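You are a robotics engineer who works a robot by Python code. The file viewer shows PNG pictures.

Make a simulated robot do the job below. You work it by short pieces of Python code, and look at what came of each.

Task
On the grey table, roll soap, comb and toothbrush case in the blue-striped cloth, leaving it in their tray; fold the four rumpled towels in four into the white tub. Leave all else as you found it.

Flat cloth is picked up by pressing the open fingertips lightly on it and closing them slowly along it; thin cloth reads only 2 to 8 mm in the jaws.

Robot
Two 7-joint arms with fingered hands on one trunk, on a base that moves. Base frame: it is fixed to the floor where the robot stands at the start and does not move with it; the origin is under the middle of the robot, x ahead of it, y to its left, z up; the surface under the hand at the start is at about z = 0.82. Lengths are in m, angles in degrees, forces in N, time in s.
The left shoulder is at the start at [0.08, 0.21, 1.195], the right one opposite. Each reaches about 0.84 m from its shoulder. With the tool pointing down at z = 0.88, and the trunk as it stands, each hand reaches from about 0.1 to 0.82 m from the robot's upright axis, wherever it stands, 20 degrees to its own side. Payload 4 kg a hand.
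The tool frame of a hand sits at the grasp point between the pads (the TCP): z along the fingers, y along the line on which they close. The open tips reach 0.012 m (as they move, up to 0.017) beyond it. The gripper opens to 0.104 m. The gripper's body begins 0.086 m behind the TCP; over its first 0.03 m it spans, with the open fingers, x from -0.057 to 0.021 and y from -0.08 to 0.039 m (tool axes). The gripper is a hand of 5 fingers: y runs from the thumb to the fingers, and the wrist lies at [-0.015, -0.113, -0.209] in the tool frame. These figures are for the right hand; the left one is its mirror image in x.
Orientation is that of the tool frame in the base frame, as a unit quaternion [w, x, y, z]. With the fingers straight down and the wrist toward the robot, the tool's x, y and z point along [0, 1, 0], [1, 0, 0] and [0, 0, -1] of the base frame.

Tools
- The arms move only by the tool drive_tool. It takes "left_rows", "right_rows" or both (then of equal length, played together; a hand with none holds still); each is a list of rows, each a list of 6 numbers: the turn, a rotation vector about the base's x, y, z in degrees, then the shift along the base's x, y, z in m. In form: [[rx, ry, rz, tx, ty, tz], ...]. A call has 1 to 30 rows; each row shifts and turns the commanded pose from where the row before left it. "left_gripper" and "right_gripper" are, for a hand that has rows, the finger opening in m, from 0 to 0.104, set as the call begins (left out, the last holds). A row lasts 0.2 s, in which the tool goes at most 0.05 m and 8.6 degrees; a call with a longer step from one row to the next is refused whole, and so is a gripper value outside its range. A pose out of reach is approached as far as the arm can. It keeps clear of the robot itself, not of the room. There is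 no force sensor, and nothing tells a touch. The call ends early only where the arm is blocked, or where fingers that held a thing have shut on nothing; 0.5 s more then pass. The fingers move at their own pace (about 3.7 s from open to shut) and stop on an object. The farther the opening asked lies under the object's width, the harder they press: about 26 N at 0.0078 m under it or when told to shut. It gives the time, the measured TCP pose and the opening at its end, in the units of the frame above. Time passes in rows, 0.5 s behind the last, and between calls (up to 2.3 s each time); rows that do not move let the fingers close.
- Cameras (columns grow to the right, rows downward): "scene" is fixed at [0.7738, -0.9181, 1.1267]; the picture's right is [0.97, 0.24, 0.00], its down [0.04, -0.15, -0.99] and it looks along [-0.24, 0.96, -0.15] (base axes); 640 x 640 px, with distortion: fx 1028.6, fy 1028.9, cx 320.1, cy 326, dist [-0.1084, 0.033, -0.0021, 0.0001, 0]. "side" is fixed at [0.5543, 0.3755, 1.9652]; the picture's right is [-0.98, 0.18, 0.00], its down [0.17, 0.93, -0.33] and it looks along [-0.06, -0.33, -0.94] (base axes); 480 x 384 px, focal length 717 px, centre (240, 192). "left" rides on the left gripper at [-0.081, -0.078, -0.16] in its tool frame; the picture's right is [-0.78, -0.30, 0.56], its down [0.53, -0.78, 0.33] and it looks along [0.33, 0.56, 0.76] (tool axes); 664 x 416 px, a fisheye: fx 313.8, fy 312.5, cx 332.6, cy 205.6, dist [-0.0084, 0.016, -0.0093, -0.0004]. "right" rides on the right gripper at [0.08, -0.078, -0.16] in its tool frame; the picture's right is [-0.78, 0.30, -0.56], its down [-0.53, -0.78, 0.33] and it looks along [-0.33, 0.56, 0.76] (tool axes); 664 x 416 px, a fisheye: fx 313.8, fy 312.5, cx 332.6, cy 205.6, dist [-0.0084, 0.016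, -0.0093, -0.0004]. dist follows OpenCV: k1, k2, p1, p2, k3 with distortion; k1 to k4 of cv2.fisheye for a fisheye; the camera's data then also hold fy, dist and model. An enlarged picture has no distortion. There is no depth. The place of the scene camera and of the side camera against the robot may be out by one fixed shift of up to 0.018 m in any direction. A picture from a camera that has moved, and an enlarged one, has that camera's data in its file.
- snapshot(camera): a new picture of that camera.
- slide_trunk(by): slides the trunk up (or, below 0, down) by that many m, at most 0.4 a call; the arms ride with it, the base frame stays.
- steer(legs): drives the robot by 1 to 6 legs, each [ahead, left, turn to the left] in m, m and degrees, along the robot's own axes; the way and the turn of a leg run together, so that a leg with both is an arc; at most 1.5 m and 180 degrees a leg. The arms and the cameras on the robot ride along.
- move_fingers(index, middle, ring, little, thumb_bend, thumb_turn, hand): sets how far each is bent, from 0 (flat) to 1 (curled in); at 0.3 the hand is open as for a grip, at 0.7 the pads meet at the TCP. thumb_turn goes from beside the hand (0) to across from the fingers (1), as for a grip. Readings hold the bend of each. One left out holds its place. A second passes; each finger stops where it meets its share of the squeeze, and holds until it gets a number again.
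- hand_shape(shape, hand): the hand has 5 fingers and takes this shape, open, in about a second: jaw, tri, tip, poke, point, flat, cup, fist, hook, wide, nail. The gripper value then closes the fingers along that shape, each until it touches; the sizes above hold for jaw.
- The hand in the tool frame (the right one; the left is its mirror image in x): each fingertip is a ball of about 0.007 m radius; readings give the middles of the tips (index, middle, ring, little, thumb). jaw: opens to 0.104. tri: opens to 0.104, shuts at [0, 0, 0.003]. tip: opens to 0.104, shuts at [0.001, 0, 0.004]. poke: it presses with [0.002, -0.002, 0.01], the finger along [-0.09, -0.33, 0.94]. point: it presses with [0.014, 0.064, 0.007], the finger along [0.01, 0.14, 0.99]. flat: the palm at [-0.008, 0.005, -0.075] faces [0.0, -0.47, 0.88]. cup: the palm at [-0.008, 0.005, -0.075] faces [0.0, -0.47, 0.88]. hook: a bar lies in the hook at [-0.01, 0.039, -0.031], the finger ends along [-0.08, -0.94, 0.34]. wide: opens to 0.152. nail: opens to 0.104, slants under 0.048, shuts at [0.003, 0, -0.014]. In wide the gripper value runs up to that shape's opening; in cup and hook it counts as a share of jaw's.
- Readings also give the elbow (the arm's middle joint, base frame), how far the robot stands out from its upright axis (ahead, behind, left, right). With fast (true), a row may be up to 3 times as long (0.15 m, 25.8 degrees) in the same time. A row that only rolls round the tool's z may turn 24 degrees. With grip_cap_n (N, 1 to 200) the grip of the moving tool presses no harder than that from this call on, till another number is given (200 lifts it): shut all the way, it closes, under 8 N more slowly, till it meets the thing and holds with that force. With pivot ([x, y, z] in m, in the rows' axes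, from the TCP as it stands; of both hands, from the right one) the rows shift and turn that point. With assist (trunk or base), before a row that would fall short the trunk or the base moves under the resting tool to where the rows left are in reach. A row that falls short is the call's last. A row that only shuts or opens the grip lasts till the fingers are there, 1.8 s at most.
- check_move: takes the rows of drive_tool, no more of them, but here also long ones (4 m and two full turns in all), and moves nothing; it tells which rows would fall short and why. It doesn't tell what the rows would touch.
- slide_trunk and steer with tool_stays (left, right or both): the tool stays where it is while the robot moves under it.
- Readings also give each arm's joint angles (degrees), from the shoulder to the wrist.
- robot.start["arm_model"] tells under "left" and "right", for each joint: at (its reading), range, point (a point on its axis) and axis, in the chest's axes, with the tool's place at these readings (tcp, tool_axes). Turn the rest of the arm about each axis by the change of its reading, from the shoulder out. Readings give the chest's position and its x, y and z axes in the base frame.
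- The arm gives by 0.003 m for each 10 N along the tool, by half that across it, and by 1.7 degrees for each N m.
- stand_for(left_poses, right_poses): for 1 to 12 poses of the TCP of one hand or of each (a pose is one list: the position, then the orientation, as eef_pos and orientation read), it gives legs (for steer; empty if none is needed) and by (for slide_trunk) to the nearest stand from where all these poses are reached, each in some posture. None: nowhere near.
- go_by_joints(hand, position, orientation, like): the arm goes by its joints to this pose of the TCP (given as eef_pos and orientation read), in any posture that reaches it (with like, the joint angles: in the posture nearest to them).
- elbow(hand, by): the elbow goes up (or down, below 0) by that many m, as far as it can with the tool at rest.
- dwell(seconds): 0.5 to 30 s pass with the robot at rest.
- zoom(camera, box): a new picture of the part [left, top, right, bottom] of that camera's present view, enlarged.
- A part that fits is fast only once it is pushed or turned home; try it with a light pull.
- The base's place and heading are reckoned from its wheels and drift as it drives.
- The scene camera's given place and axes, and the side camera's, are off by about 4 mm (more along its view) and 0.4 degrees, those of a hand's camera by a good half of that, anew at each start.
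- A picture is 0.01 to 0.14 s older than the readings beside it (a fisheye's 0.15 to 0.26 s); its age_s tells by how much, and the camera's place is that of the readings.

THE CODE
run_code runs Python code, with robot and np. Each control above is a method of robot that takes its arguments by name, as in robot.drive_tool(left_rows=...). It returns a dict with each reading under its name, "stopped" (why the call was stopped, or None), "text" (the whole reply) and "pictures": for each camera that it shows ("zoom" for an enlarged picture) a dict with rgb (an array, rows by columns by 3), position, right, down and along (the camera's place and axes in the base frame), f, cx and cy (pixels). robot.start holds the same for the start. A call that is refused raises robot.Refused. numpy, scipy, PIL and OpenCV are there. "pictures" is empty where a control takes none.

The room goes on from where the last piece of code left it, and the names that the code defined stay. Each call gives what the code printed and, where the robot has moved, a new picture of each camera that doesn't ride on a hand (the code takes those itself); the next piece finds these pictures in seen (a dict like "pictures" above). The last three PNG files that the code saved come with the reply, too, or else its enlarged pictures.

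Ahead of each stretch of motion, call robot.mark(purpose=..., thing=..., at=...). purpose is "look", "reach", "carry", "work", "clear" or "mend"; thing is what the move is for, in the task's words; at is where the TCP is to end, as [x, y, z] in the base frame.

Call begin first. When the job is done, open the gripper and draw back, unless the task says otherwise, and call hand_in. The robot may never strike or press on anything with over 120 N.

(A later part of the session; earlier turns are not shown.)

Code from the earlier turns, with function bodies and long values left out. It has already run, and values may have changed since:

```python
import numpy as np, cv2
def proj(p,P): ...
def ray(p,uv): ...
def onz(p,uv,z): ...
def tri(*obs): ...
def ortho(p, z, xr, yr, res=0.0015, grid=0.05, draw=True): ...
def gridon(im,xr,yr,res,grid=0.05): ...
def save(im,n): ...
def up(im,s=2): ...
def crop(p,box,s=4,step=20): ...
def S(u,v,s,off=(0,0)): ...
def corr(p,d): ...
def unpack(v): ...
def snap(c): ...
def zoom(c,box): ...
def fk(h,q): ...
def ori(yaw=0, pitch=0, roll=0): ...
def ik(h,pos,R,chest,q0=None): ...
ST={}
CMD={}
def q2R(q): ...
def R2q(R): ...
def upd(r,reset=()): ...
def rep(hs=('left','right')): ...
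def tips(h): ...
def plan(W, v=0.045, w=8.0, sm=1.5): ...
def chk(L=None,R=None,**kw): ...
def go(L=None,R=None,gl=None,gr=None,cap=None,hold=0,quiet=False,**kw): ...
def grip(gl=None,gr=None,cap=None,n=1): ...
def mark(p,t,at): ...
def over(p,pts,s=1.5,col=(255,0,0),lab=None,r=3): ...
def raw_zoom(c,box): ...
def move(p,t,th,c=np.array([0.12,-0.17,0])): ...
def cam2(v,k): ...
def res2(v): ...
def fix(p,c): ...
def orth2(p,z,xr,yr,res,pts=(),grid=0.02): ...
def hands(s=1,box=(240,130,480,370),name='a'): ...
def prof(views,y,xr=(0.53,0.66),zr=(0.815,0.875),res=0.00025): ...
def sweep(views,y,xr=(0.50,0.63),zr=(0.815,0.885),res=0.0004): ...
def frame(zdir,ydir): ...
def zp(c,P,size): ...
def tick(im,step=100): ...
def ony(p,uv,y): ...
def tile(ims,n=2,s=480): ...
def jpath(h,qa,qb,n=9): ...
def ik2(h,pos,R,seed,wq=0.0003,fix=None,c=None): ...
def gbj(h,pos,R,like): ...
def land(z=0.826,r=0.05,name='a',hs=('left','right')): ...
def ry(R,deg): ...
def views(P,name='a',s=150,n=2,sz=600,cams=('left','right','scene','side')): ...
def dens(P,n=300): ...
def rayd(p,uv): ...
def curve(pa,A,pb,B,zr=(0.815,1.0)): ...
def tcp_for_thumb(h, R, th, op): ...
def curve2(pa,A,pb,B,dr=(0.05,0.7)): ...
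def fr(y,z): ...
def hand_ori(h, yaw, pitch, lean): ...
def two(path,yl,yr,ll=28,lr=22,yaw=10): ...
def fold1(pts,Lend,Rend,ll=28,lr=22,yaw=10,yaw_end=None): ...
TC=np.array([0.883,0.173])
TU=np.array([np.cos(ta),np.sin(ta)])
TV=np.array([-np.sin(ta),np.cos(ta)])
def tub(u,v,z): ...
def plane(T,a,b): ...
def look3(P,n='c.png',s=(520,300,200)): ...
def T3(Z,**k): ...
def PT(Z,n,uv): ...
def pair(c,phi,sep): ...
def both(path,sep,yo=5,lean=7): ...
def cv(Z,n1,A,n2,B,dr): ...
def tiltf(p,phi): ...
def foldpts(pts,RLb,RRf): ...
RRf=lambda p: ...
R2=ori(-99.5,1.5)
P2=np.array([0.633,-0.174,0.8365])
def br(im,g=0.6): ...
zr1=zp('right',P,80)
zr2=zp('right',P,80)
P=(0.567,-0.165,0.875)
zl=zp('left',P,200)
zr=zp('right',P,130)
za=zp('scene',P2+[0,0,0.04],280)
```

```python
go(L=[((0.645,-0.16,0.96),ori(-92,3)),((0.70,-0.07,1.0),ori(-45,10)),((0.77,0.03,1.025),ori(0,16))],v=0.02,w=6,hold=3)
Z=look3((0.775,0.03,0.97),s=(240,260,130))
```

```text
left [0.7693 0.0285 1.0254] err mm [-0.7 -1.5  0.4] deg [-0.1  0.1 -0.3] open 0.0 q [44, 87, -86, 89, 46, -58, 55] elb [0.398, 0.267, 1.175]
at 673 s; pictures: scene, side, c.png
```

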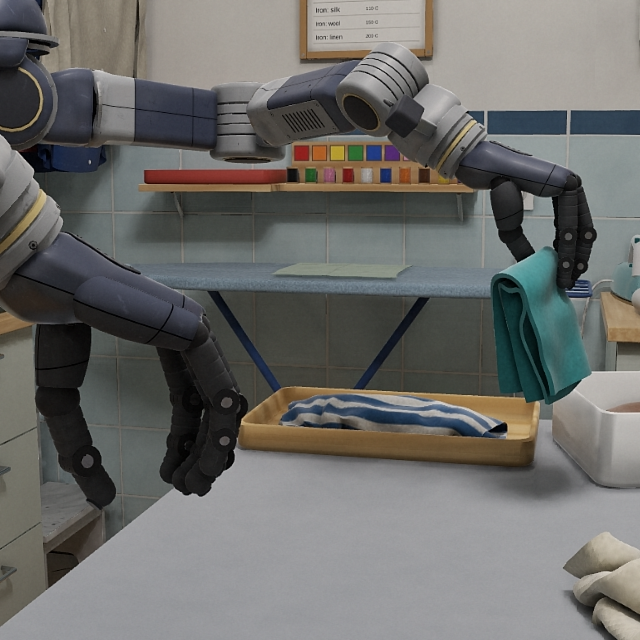

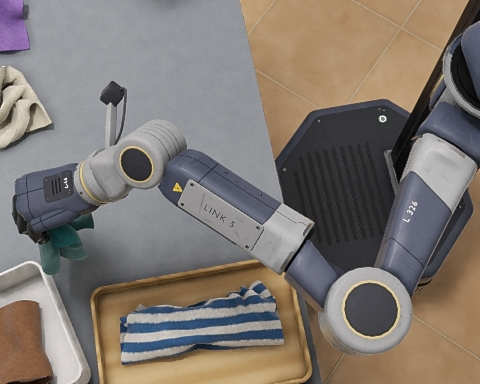

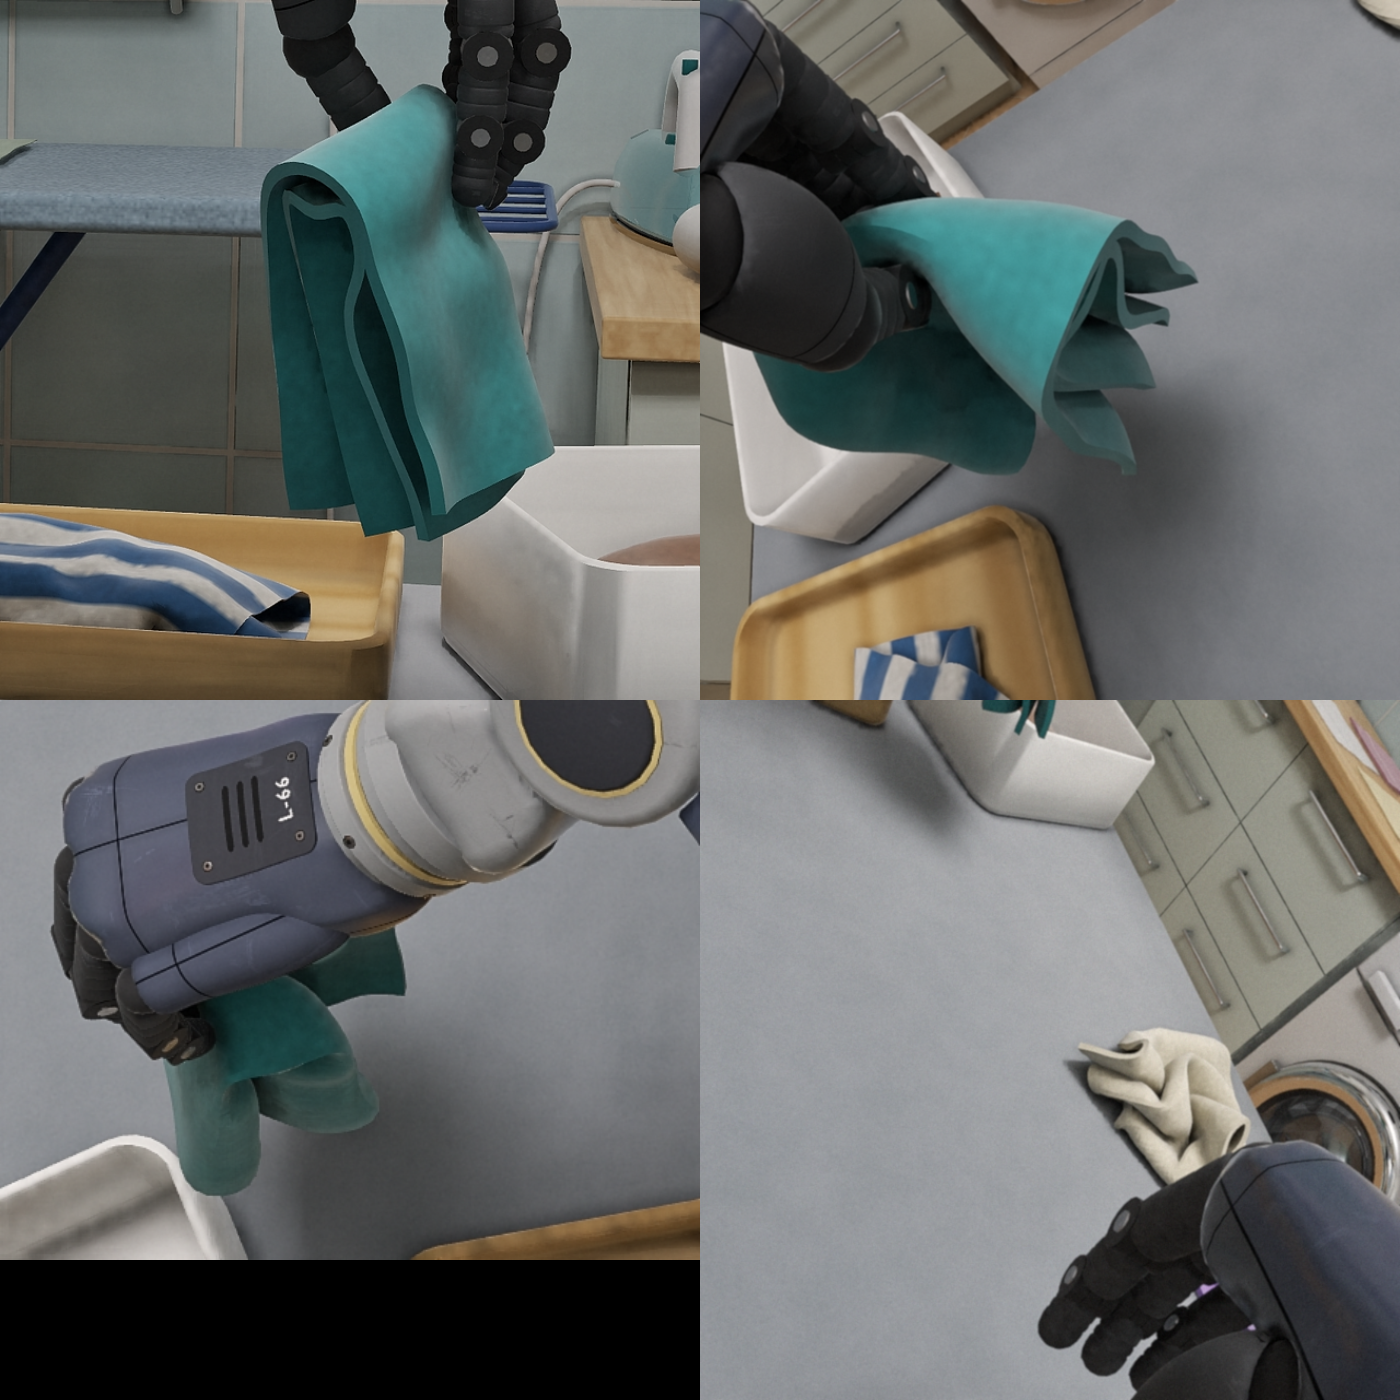

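```python
W=[((0.84,0.115,1.035),ori(18,22)),(tub(0.03,0.003,1.02),ori(24,27))]
W2=[(tub(0.048,0.003,0.985),ori(24,27)),(tub(0.08,0.003,0.955),ori(24,27)),(tub(0.07,0.003,0.935),ori(24,27)),(tub(0.025,0.003,0.915),ori(22,24)),(tub(-0.038,0.003,0.889),ori(20,22))]
chk(L=W+W2,v=0.02,w=6)
go(L=W,v=0.02,w=5,hold=3)
P=tub(0,0,0.88)
za=zp('scene',P,240); zb=zp('left',P,260); pd=snap('side')
save(tile([za['rgb'],zb['rgb']],2,700),'a.png')
save(orth2(zb,0.85,(0.76,1.0),(0.05,0.30),0.0004),'b.png')
```

```text
24 rows: every row is in reach
left fingertips at the last pose, as now bent (base frame): [[0.85, 0.162, 0.886], [0.848, 0.18, 0.886], [0.84, 0.192, 0.889], [0.828, 0.204, 0.901], [0.828, 0.171, 0.88]]
left [0.9109 0.1823 1.0199] err mm [-0.3 -1.4 -0.1] deg [-0.2  0.2 -0.4] open 0.0 q [32, 84, -87, 48, 30, -45, 64] elb [0.44, 0.22, 1.165]
at 676 s; pictures: scene, side, a.png, b.png
```

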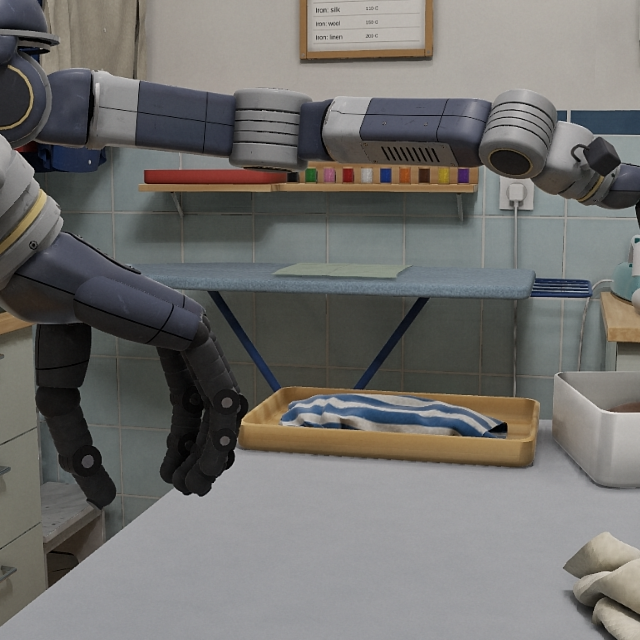

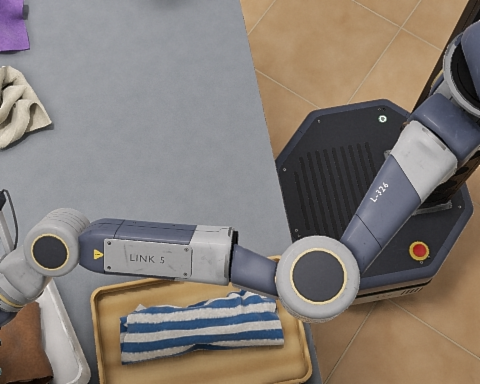

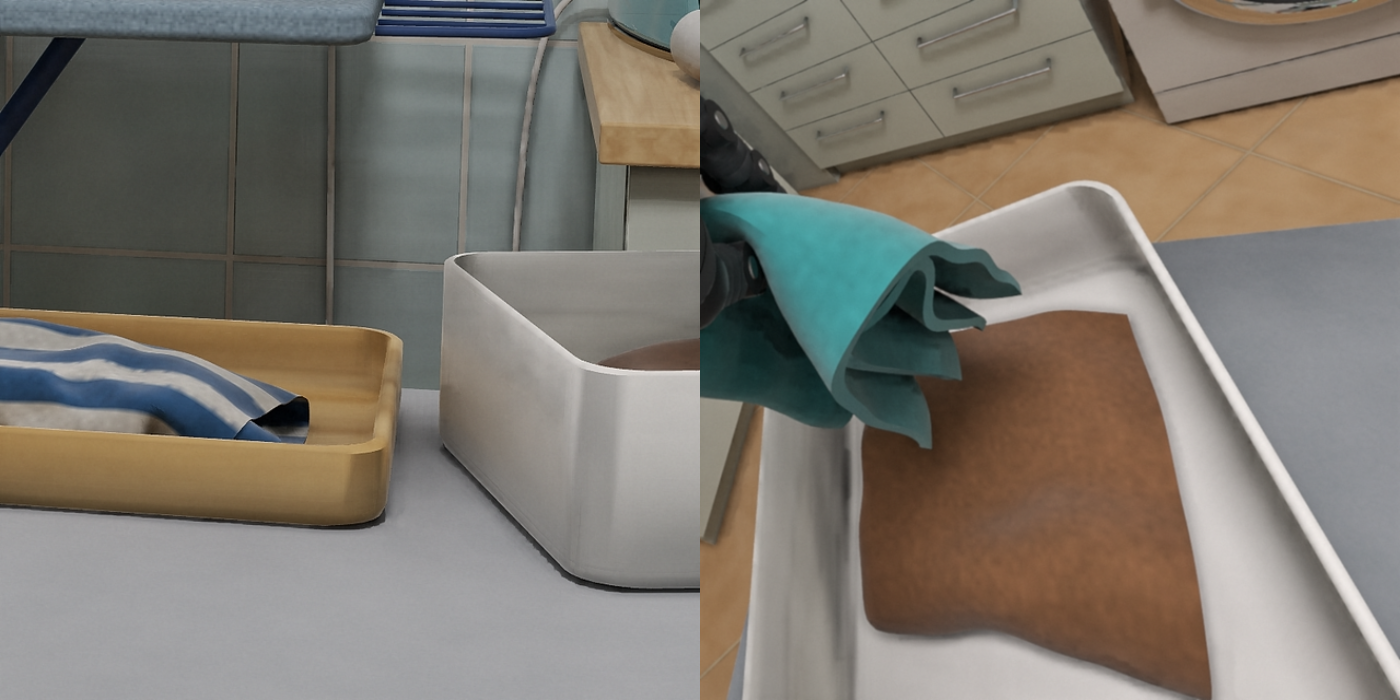

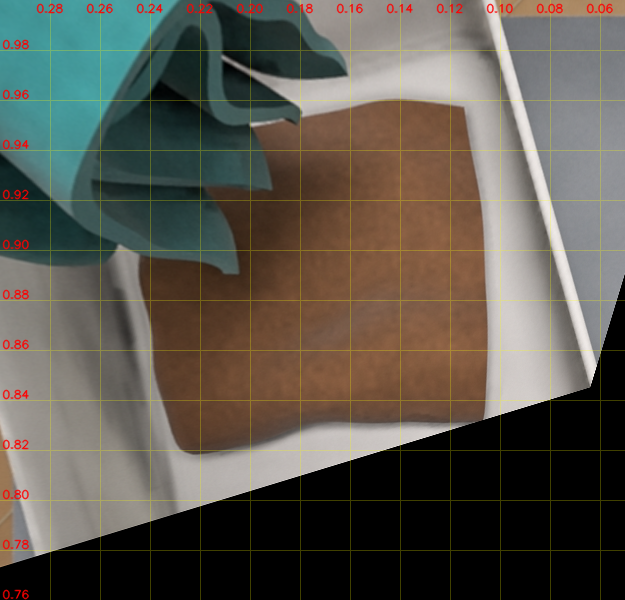

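```python
def uvtub(p): q=np.array(p)[:2]-TC; return round(q@TU,3),round(q@TV,3)
s=zb['rgb'].shape[1]/700
for uv in [(1020,293),(985,328),(960,378),(930,447),(845,427)]:
    print([uvtub(onz(zb,((uv[0]-700)*s,uv[1]*s),z)) for z in (0.92,0.93)])
for uv in [(1095,183),(1200,320),(1390,650),(950,228),(765,420)]:
    print('rim',uvtub(onz(zb,((uv[0]-700)*s,uv[1]*s),0.897)))
```

```text
[(np.float64(0.036), np.float64(-0.05)), (np.float64(0.029), np.float64(-0.052))]
[(np.float64(0.026), np.float64(-0.033)), (np.float64(0.02), np.float64(-0.036))]
[(np.float64(0.009), np.float64(-0.019)), (np.float64(0.004), np.float64(-0.023))]
[(np.float64(-0.013), np.float64(-0.003)), (np.float64(-0.017), np.float64(-0.007))]
[(np.float64(-0.0), np.float64(0.033)), (np.float64(-0.005), np.float64(0.027))]
rim (np.float64(0.094), np.float64(-0.091))
rim (np.float64(0.022), np.float64(-0.1))
rim (np.float64(-0.063), np.float64(-0.099))
rim (np.float64(0.098), np.float64(-0.021))
rim (np.float64(0.023), np.float64(0.096))
at 676 s; pictures: none, as the robot has not moved
```

```python
for uv in [(220,1190),(355,1128),(403,993)]:
    print([ (onz(*PT(Z,'c',uv),z)-[0.769,0.0285,0]).round(3) for z in (0.93,0.945)])
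for a,b in [((290,508),(1132,472)),((365,533),(1153,387)),((425,540),(1168,323)),((440,513),(1196,281)),((290,168),(1120,222))]:
    print(T3(Z,a=a,b=b)-[0.769,0.0285,1.0254])
```

```text
[array([0.021, 0.062, 0.93 ]), array([0.018, 0.066, 0.945])]
[array([-0.027,  0.048,  0.93 ]), array([-0.029,  0.053,  0.945])]
[array([-0.048,  0.003,  0.93 ]), array([-0.051,  0.008,  0.945])]
[0.7212 0.0271 0.9163] [0.0005 0.0005]
[-0.0478188  -0.00137032 -0.10905146]
[0.7456 0.0093 0.9133] [0.001 0.001]
[-0.02344059 -0.01921711 -0.11212231]
[ 0.7641 -0.0062  0.9154] [0.0014 0.0014]
[-0.00493758 -0.03474996 -0.11000197]
[ 0.7682 -0.0241  0.9279] [0.0018 0.0018]
[-0.00083579 -0.0526152  -0.09746119]
[ 0.7257 -0.0291  1.0357] [0.0042 0.0042]
[-0.04330903 -0.05758163  0.01032569]
at 676 s; pictures: none, as the robot has not moved
```

```python
W=[(tub(0.03,0.0,1.0),ori(22,12))]
chk(L=W,v=0.02,w=4)
go(L=W,v=0.01,w=4,hold=4,cap=6)
zb=zp('left',tub(0.02,0,0.93),260); zc=zp('side',tub(0.02,0,0.93),160)
save(tile([zb['rgb'],zc['rgb']],2,700),'a.png'); print(ST['left_fingertips'])
```

```text
6 rows: every row is in reach
left fingertips at the last pose, as now bent (base frame): [[0.916, 0.177, 0.997], [0.916, 0.187, 0.995], [0.908, 0.208, 1.0], [0.895, 0.219, 1.013], [0.893, 0.186, 0.994]]
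left [0.9123 0.1793 1.0004] err mm [ 0.3 -1.5  0.4] deg [-0.2  0.1 -0.1] open 0.0 q [24, 86, -80, 30, 53, -49, 37] elb [0.463, 0.183, 1.172]
[[-0.0059, 0.0021, 0.0037], [0.0124, 0.0052, 0.0067], [0.0286, 0.004, 0.0013], [0.0431, 0.0021, -0.0115], [0.0111, -0.0188, 0.0041]]
at 678 s; pictures: scene, side, a.png
```

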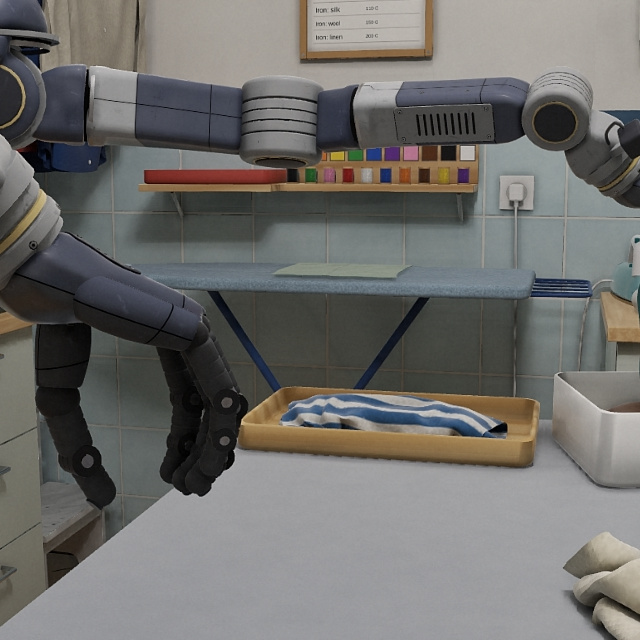

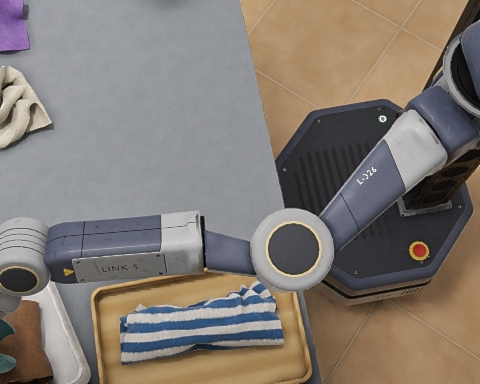

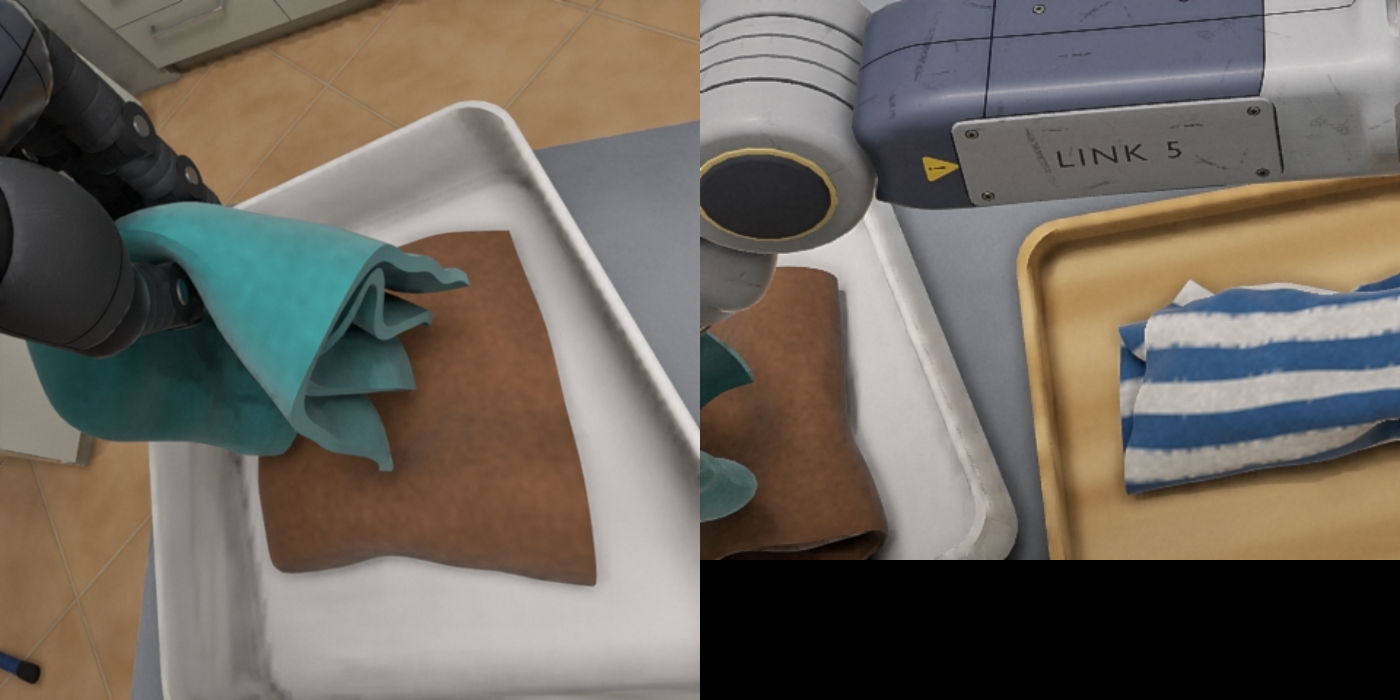

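```python
W=[(tub(-0.05,-0.004,1.0),ori(25,10)),(tub(-0.052,-0.004,0.975),ori(25,10)),(tub(-0.025,-0.004,0.945),ori(25,11)),(tub(0.012,-0.004,0.908),ori(25,13)),(tub(0.04,-0.004,0.878),ori(25,15))]
chk(L=W,v=0.015,w=4)
q=ST['left_joint angles']
for p,Rr in W: q,e,el=ik2('left',np.array(p),Rr,q); print(q.round(),round(e,4))
```

```text
18 rows: every row is in reach
left fingertips at the last pose, as now bent (base frame): [[0.928, 0.174, 0.875], [0.923, 0.192, 0.873], [0.914, 0.205, 0.878], [0.903, 0.217, 0.89], [0.902, 0.181, 0.87]]
[ 37.  85. -83.  60.  45. -63.  55.] 0.0
[ 37.  83. -85.  60.  43. -61.  57.] 0.0
[ 33.  80. -86.  50.  42. -54.  56.] 0.0
[ 25.  77. -86.  34.  41. -44.  53.] 0.0
[ 15.  75. -83.  13.  45. -32.  46.] 0.0
at 678 s; pictures: scene, side
```

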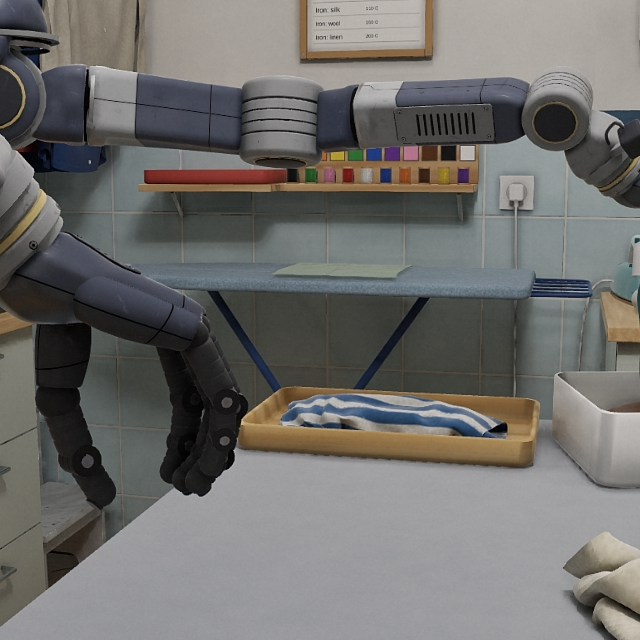

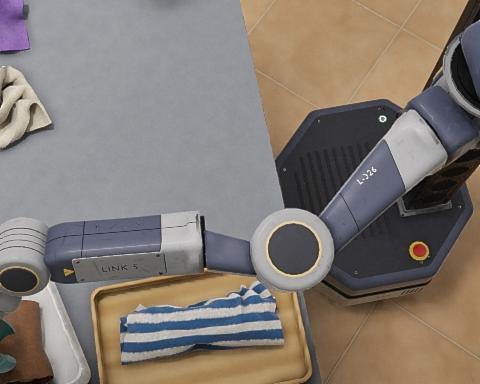

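```python
W=[(tub(-0.005,-0.004,0.991),ori(24,11)),(tub(-0.05,-0.004,0.986),ori(25,10)),(tub(-0.05,-0.004,0.972),ori(25,10)),(tub(-0.024,-0.004,0.945),ori(25,11)),(tub(0.012,-0.004,0.91),ori(25,14)),(tub(0.038,-0.004,0.882),ori(25,16))]
mark('carry','teal towel',W[-1][0])
go(L=W,v=[0.015,0.012,0.008,0.012,0.014,0.012],w=4,hold=1,cap=12)
zb=zp('left',tub(0.0,0,0.87),300); zc=zp('side',tub(0.0,0,0.88),180); za=zp('scene',tub(0,0,0.9),240)
save(tile([zb['rgb'],zc['rgb'],za['rgb']],3,660),'a.png')
```

```text
left [0.9203 0.1775 0.883 ] err mm [-0.4 -1.5  1. ] deg [-0.2  0.4 -0.4] open 0.0 q [18, 75, -86, 20, 42, -34, 50] elb [0.4681, 0.152, 1.116]
at 683 s; pictures: scene, side, a.png
```

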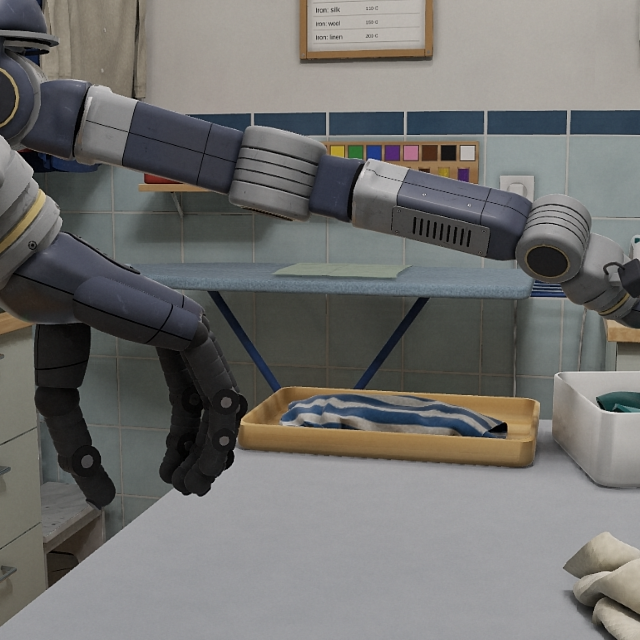

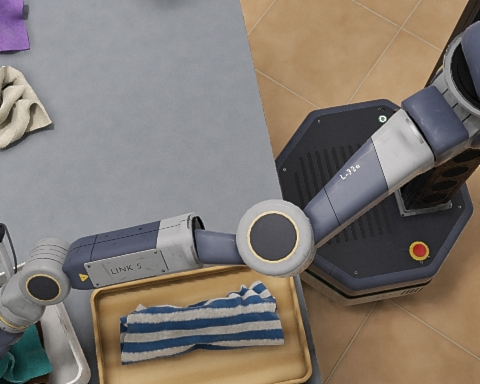

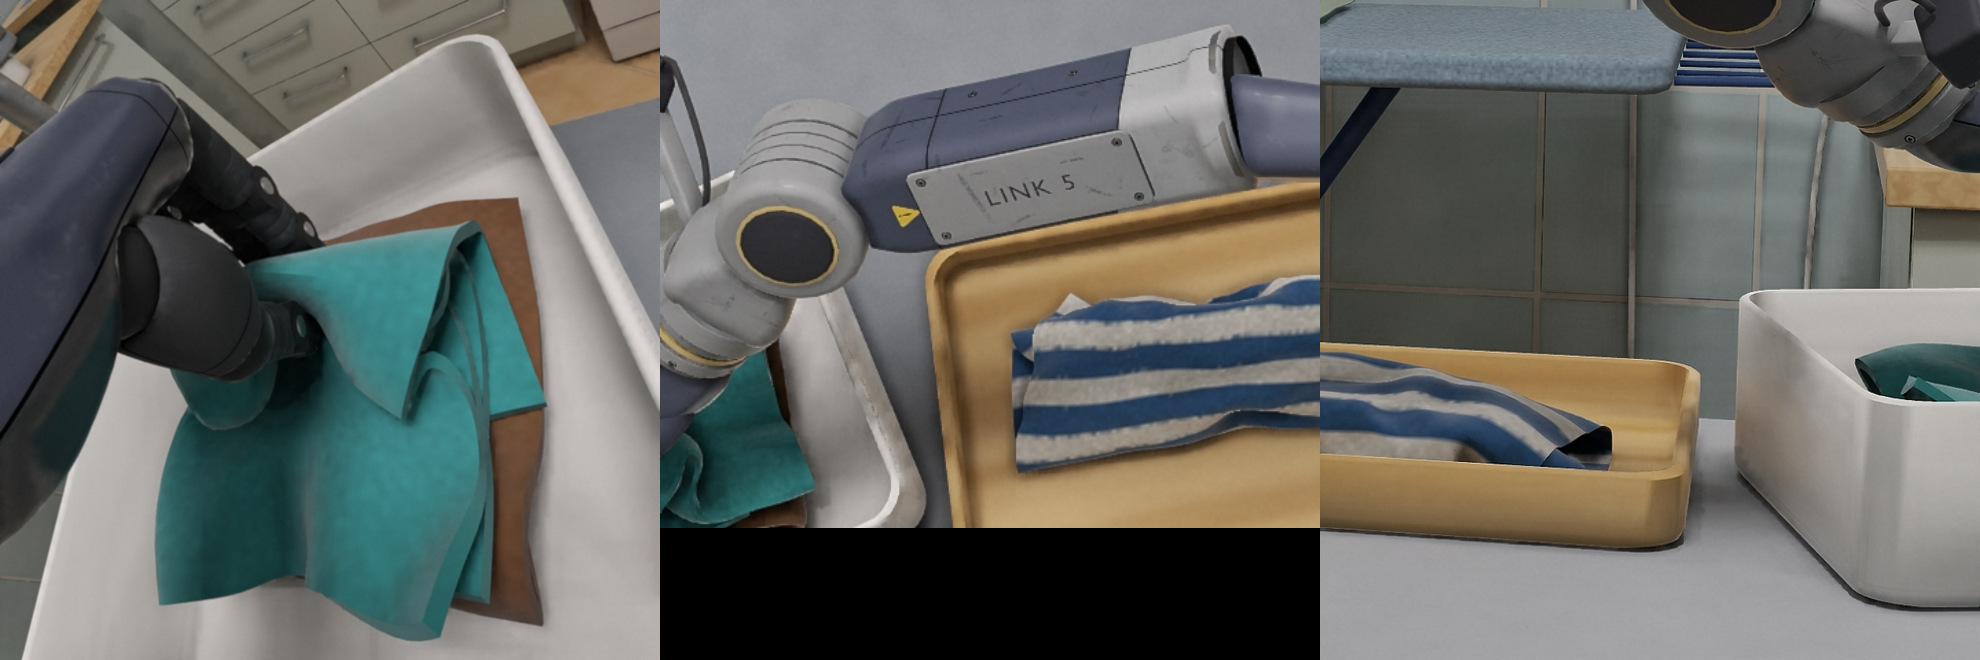

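```python
s=zb['rgb'].shape[1]/660
for uv,z in [((545,405),0.853),((490,600),0.865),((440,635),0.875),((160,603),0.88),((543,625),0.845),((518,198),0.84),((472,225),0.91),((405,420),0.905)]:
    print(uv,uvtub(onz(zb,(uv[0]*s,uv[1]*s),z)))
z2=zp('left',tub(0.0,-0.05,0.87),150)
save(br(z2['rgb'],0.7),'a.png')
```

```text
(545, 405) (np.float64(-0.016), np.float64(-0.066))
(490, 600) (np.float64(-0.058), np.float64(-0.043))
(440, 635) (np.float64(-0.064), np.float64(-0.034))
(160, 603) (np.float64(-0.056), np.float64(0.054))
(543, 625) (np.float64(-0.062), np.float64(-0.048))
(518, 198) (np.float64(0.063), np.float64(-0.077))
(472, 225) (np.float64(0.009), np.float64(-0.075))
(405, 420) (np.float64(-0.029), np.float64(-0.048))
at 684 s; pictures: a.png
```

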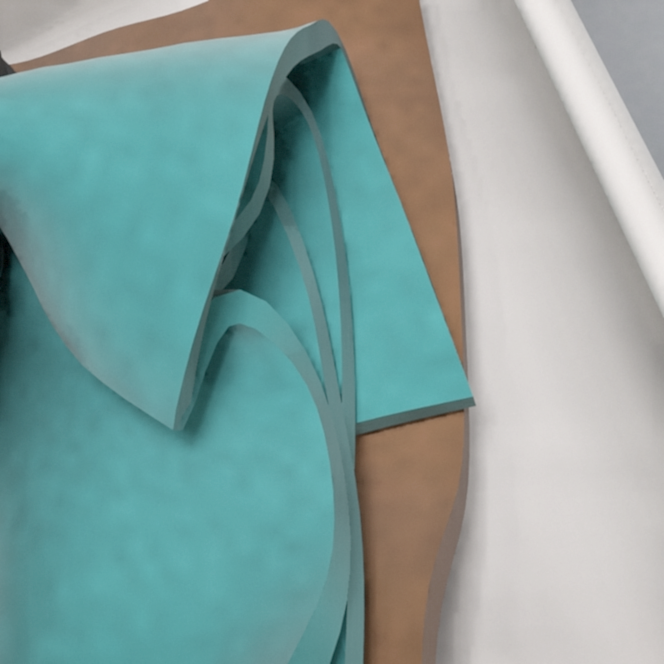

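```python
W=[(tub(0.005,-0.004,0.93),ori(25,13)),(tub(-0.03,-0.004,0.972),ori(23,10)),(tub(-0.066,-0.004,0.974),ori(20,8)),(tub(-0.066,-0.004,0.952),ori(20,8)),(tub(-0.04,-0.004,0.934),ori(22,10)),(tub(0.004,-0.004,0.908),ori(25,13)),(tub(0.042,-0.004,0.882),ori(28,16))]
chk(L=W,v=0.015,w=4)
mark('mend','teal towel',W[-1][0])
go(L=W,v=[0.018,0.018,0.012,0.008,0.012,0.014,0.012],w=4,hold=1)
zb=zp('left',tub(0.0,0,0.87),300); zc=zp('side',tub(0.0,0,0.88),180); za=zp('scene',tub(0,0,0.9),240)
save(tile([zb['rgb'],zc['rgb'],za['rgb']],3,660),'a.png')
```

```text
22 rows: every row is in reach
left fingertips at the last pose, as now bent (base frame): [[0.93, 0.175, 0.88], [0.926, 0.193, 0.878], [0.915, 0.205, 0.883], [0.903, 0.216, 0.895], [0.906, 0.181, 0.874]]
left [0.9242 0.1778 0.8828] err mm [-0.4 -2.2  0.8] deg [-0.4  0.5 -0.3] open 0.0 q [14, 76, -85, 14, 42, -35, 52] elb [0.475, 0.135, 1.119]
at 690 s; pictures: scene, side, a.png
```

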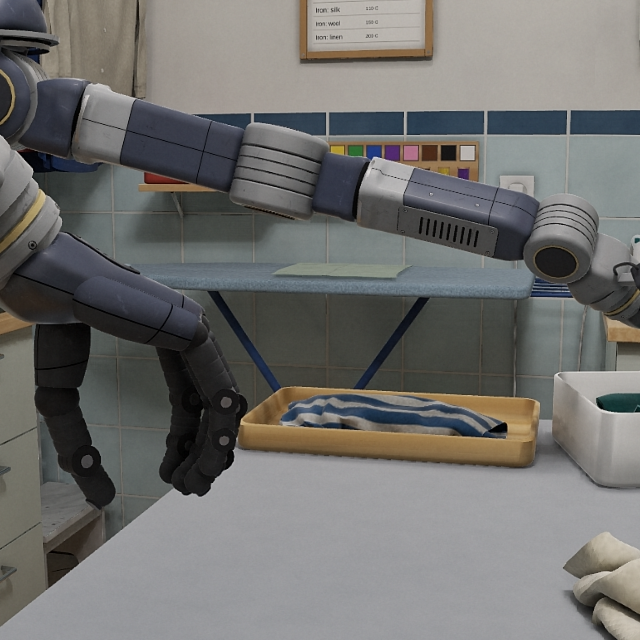

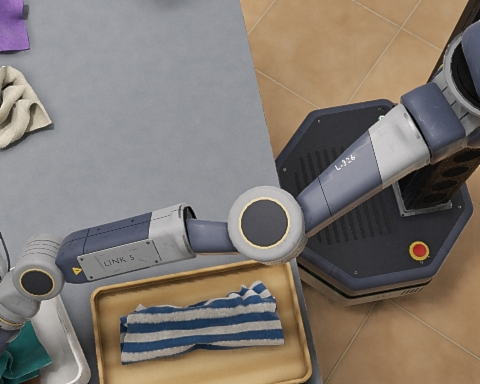

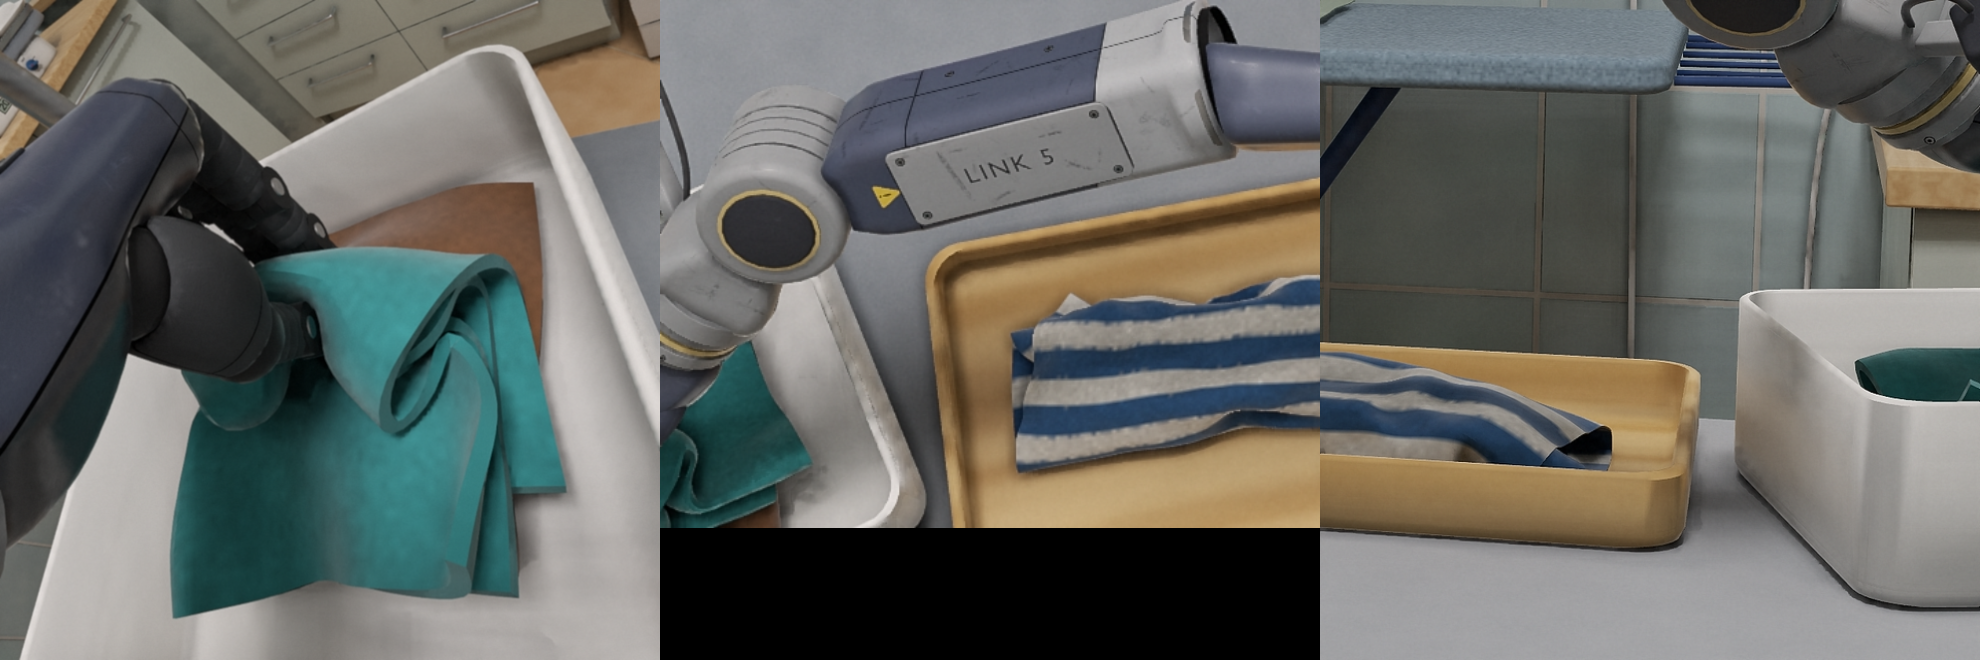

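```python
l0,Rl0=CMD['left']
mark('clear','teal towel',l0+[0,0,0.08])
go(L=[(l0+[0,0,0.008],Rl0)],gl=0.036,v=0.002)
zb1=zp('left',tub(0.0,0,0.87),300)
go(L=[(l0+[0.002,0,0.035],Rl0)],v=0.01)
zb=zp('left',tub(0.0,0,0.87),300)
save(tile([zb1['rgb'],zb['rgb']],2,700),'a.png')
```

```text
left [0.9239 0.1779 0.8909] err mm [-0.7 -2.1  0.9] deg [-0.4  0.2 -0.1] open 0.03 q [16, 76, -85, 17, 41, -36, 53] elb [0.473, 0.141, 1.122]
left [0.9261 0.1776 0.9181] err mm [-0.5 -2.4  1.1] deg [-0.4  0.3 -0.1] open 0.0339 q [17, 79, -84, 20, 42, -40, 52] elb [0.474, 0.148, 1.133]
at 694 s; pictures: scene, side, a.png
```

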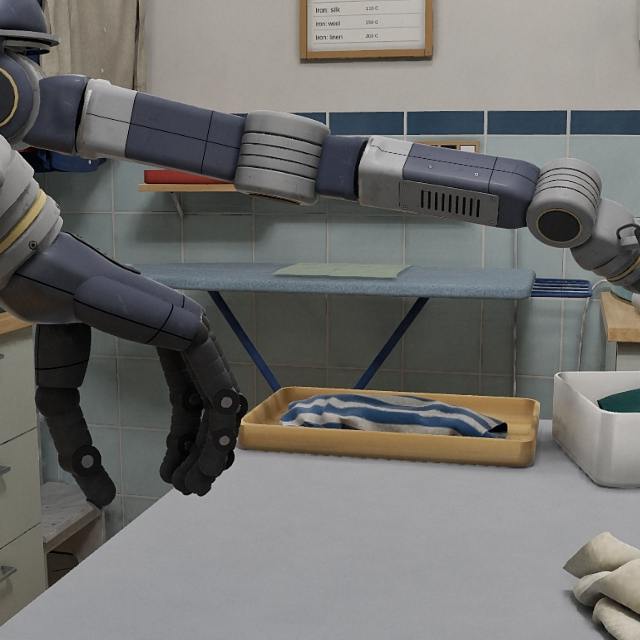

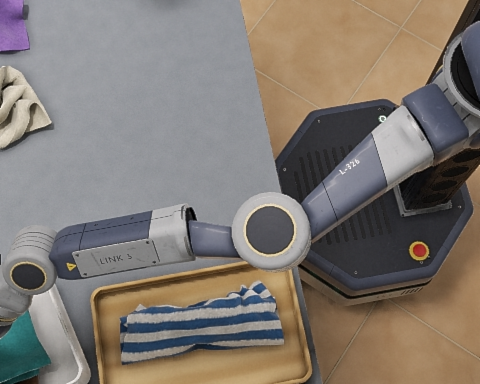

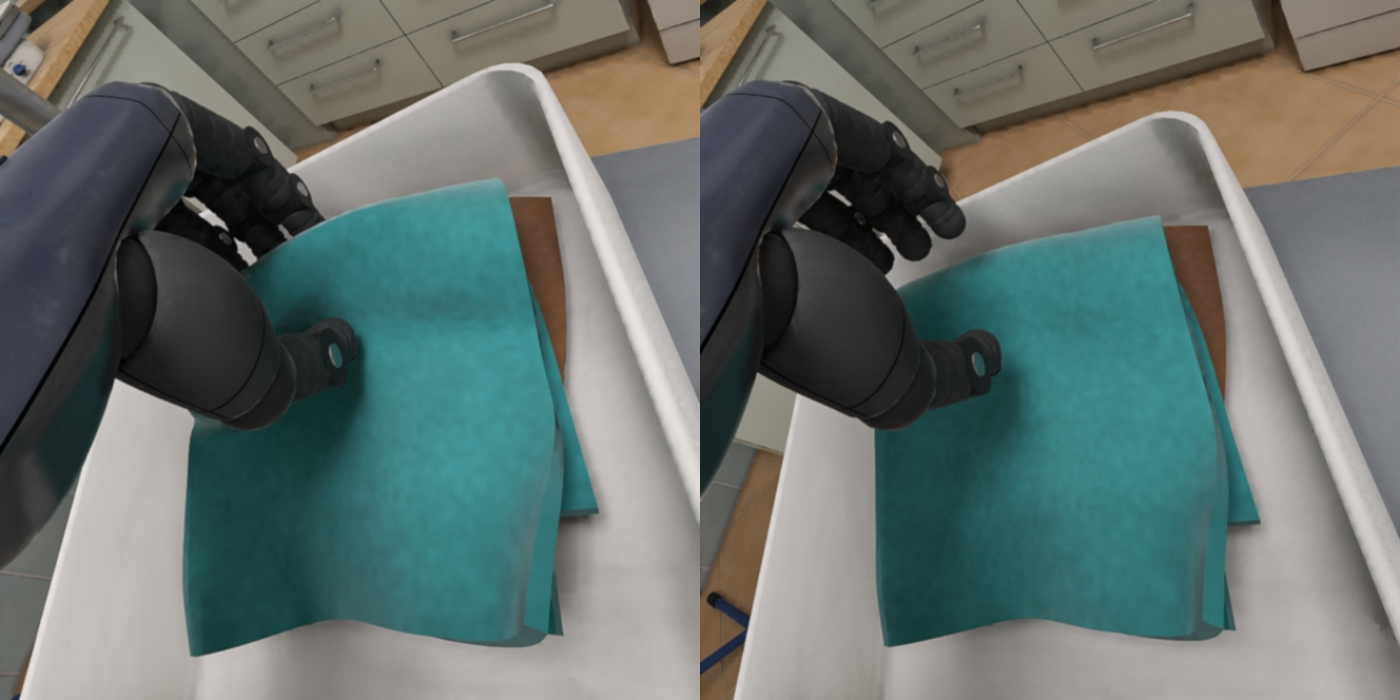

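```python
l0,Rl0=CMD['left']
go(L=[(l0+[-0.01,-0.003,0.07],ori(25,14))],v=0.025)
zb=zp('left',tub(0.0,0,0.87),260); save(orth2(zb,0.875,(0.76,1.0),(0.05,0.30),0.0004),'b.png')
mark('reach','cream towel',(0.78,-0.06,0.98))
go(L=[((0.84,0.08,1.0),ori(5,12)),((0.78,-0.05,0.985),ori(-20,8))],v=0.03,w=7)
zb=zp('left',(0.89,-0.25,0.83),200); zd=zp('right',(0.89,-0.33,0.83),240); zc=zp('side',(0.89,-0.25,0.83),150); za=zp('scene',(0.89,-0.25,0.83),200)
save(tile([za['rgb'],zb['rgb'],zc['rgb'],zd['rgb']],2,700),'c.png'); Z=(za,zb,zc,zd)
save(snap('left')['rgb'],'a.png')
```

```text
left [0.9154 0.1752 0.9877] err mm [-1.2 -1.8  0.7] deg [-0.1  0.  -0.1] open 0.0339 q [23, 85, -83, 31, 48, -48, 46] elb [0.465, 0.179, 1.166]
left [ 0.7795 -0.0516  0.9853] err mm [-0.5 -1.6  0.3] deg [0.1 0.5 0.1] open 0.0339 q [33, 83, -83, 75, 63, -53, 26] elb [0.437, 0.221, 1.153]
at 699 s; pictures: scene, side, b.png, c.png, a.png
```

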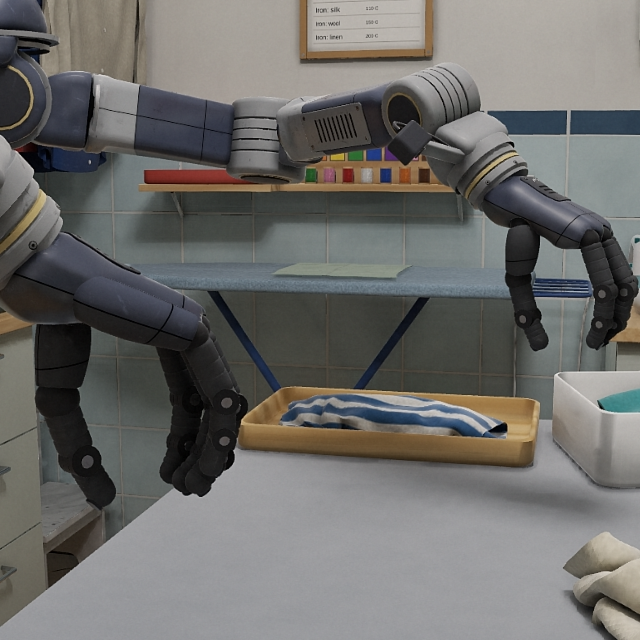

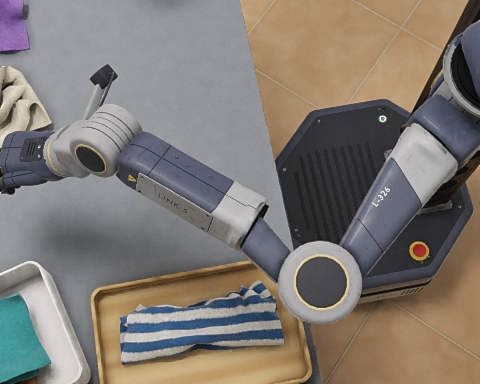

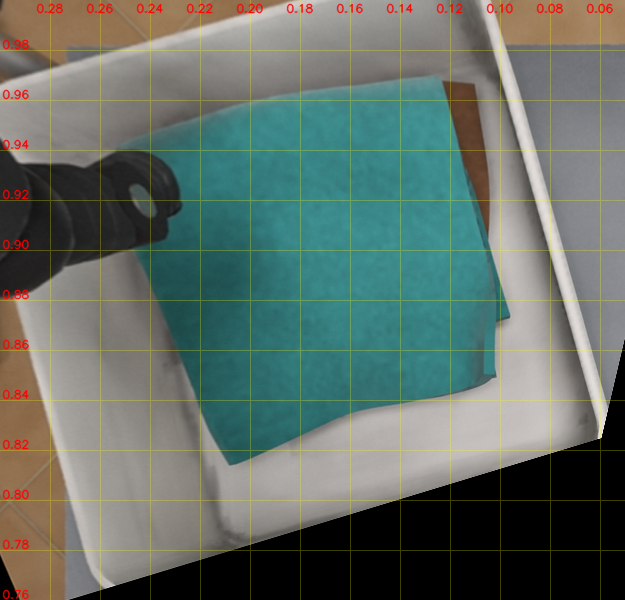

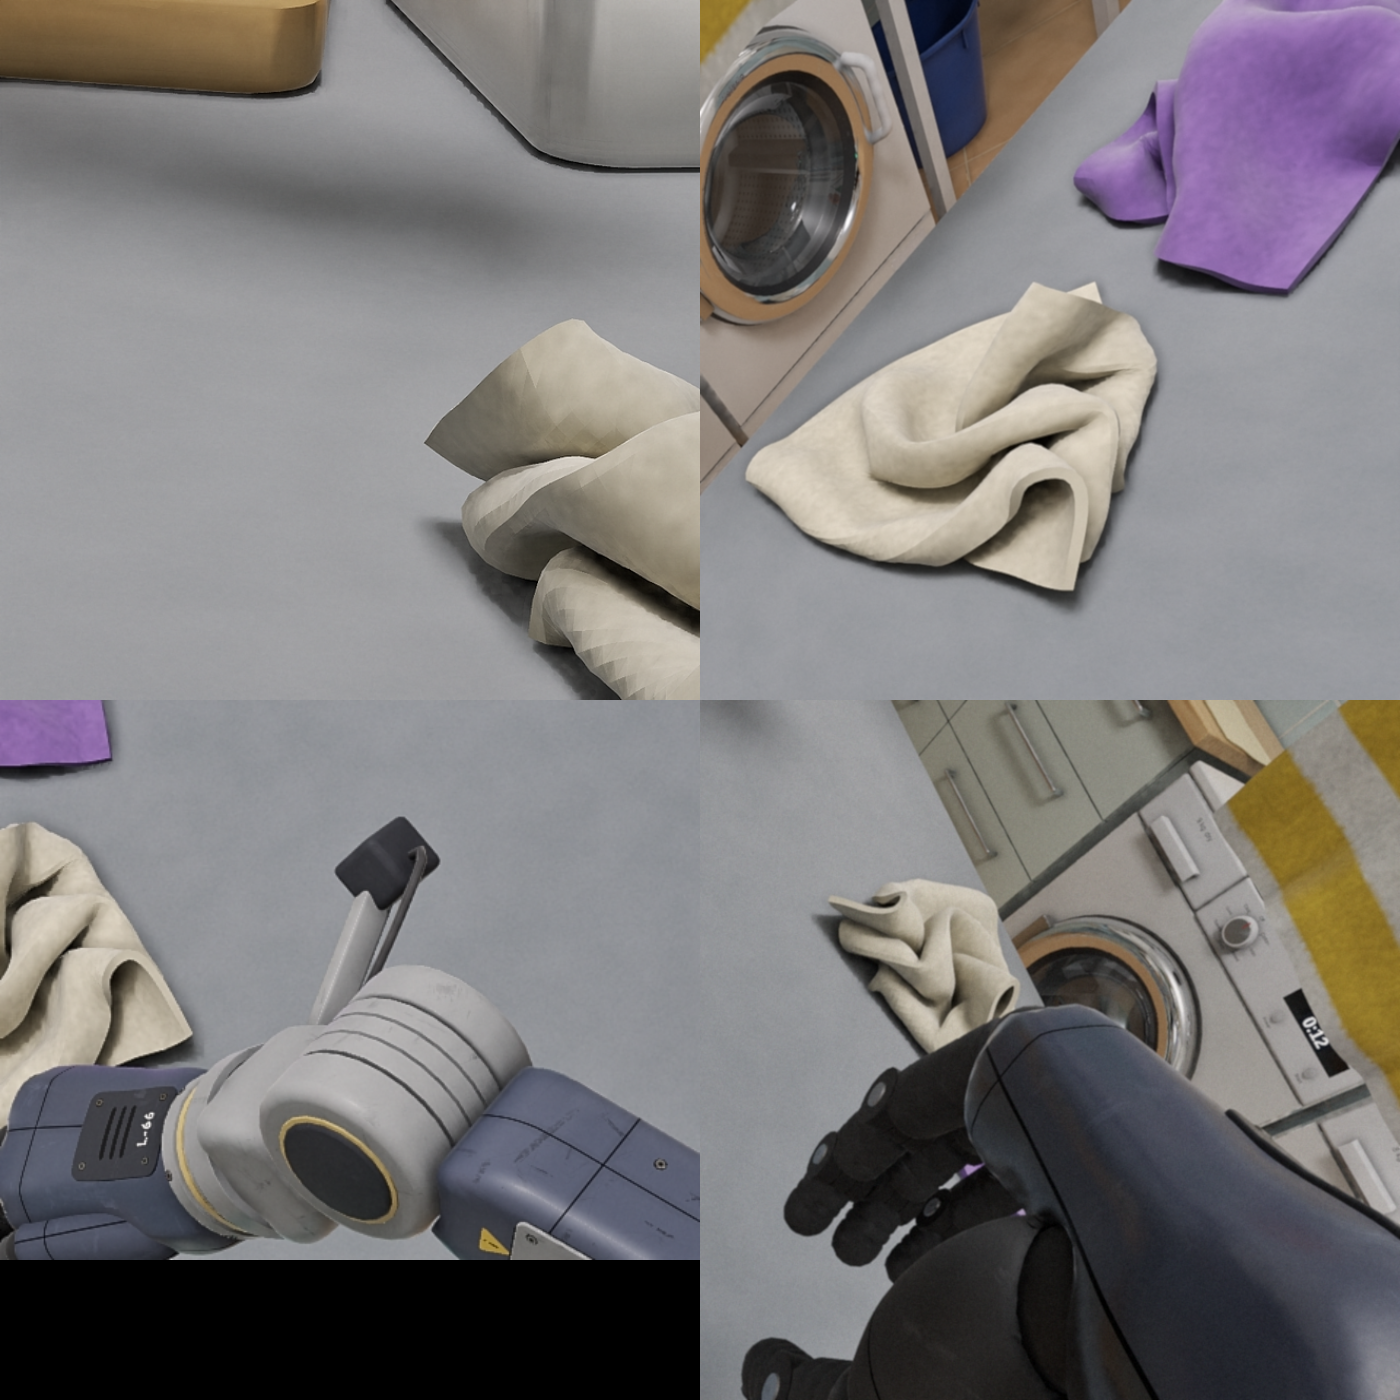

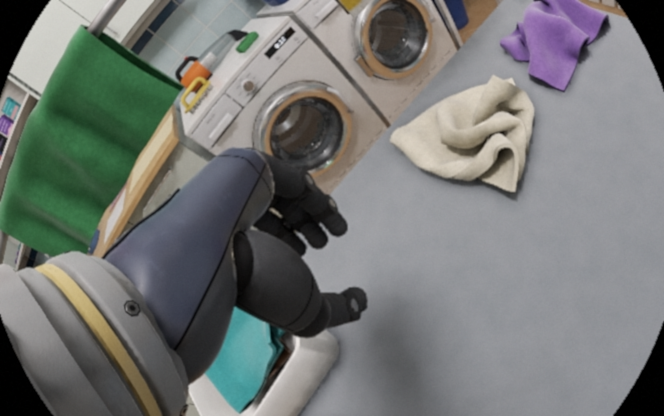

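```python
z1=zp('left',tub(-0.05,-0.04,0.875),90); z2=zp('side',tub(-0.05,-0.04,0.875),80); z3=zp('scene',tub(-0.05,-0.04,0.885),110)
save(tile([br(z1['rgb'],0.75),br(z2['rgb'],0.75),br(z3['rgb'],0.75)],3,600),'a.png')
zb=zp('left',(0.885,-0.235,0.84),150); save(up(zb['rgb'],1.5),'b.png')
save(orth2(snap('left'),0.83,(0.74,1.02),(-0.60,-0.08),0.0005),'c.png')
```

```text
at 699 s; pictures: a.png, b.png, c.png
```

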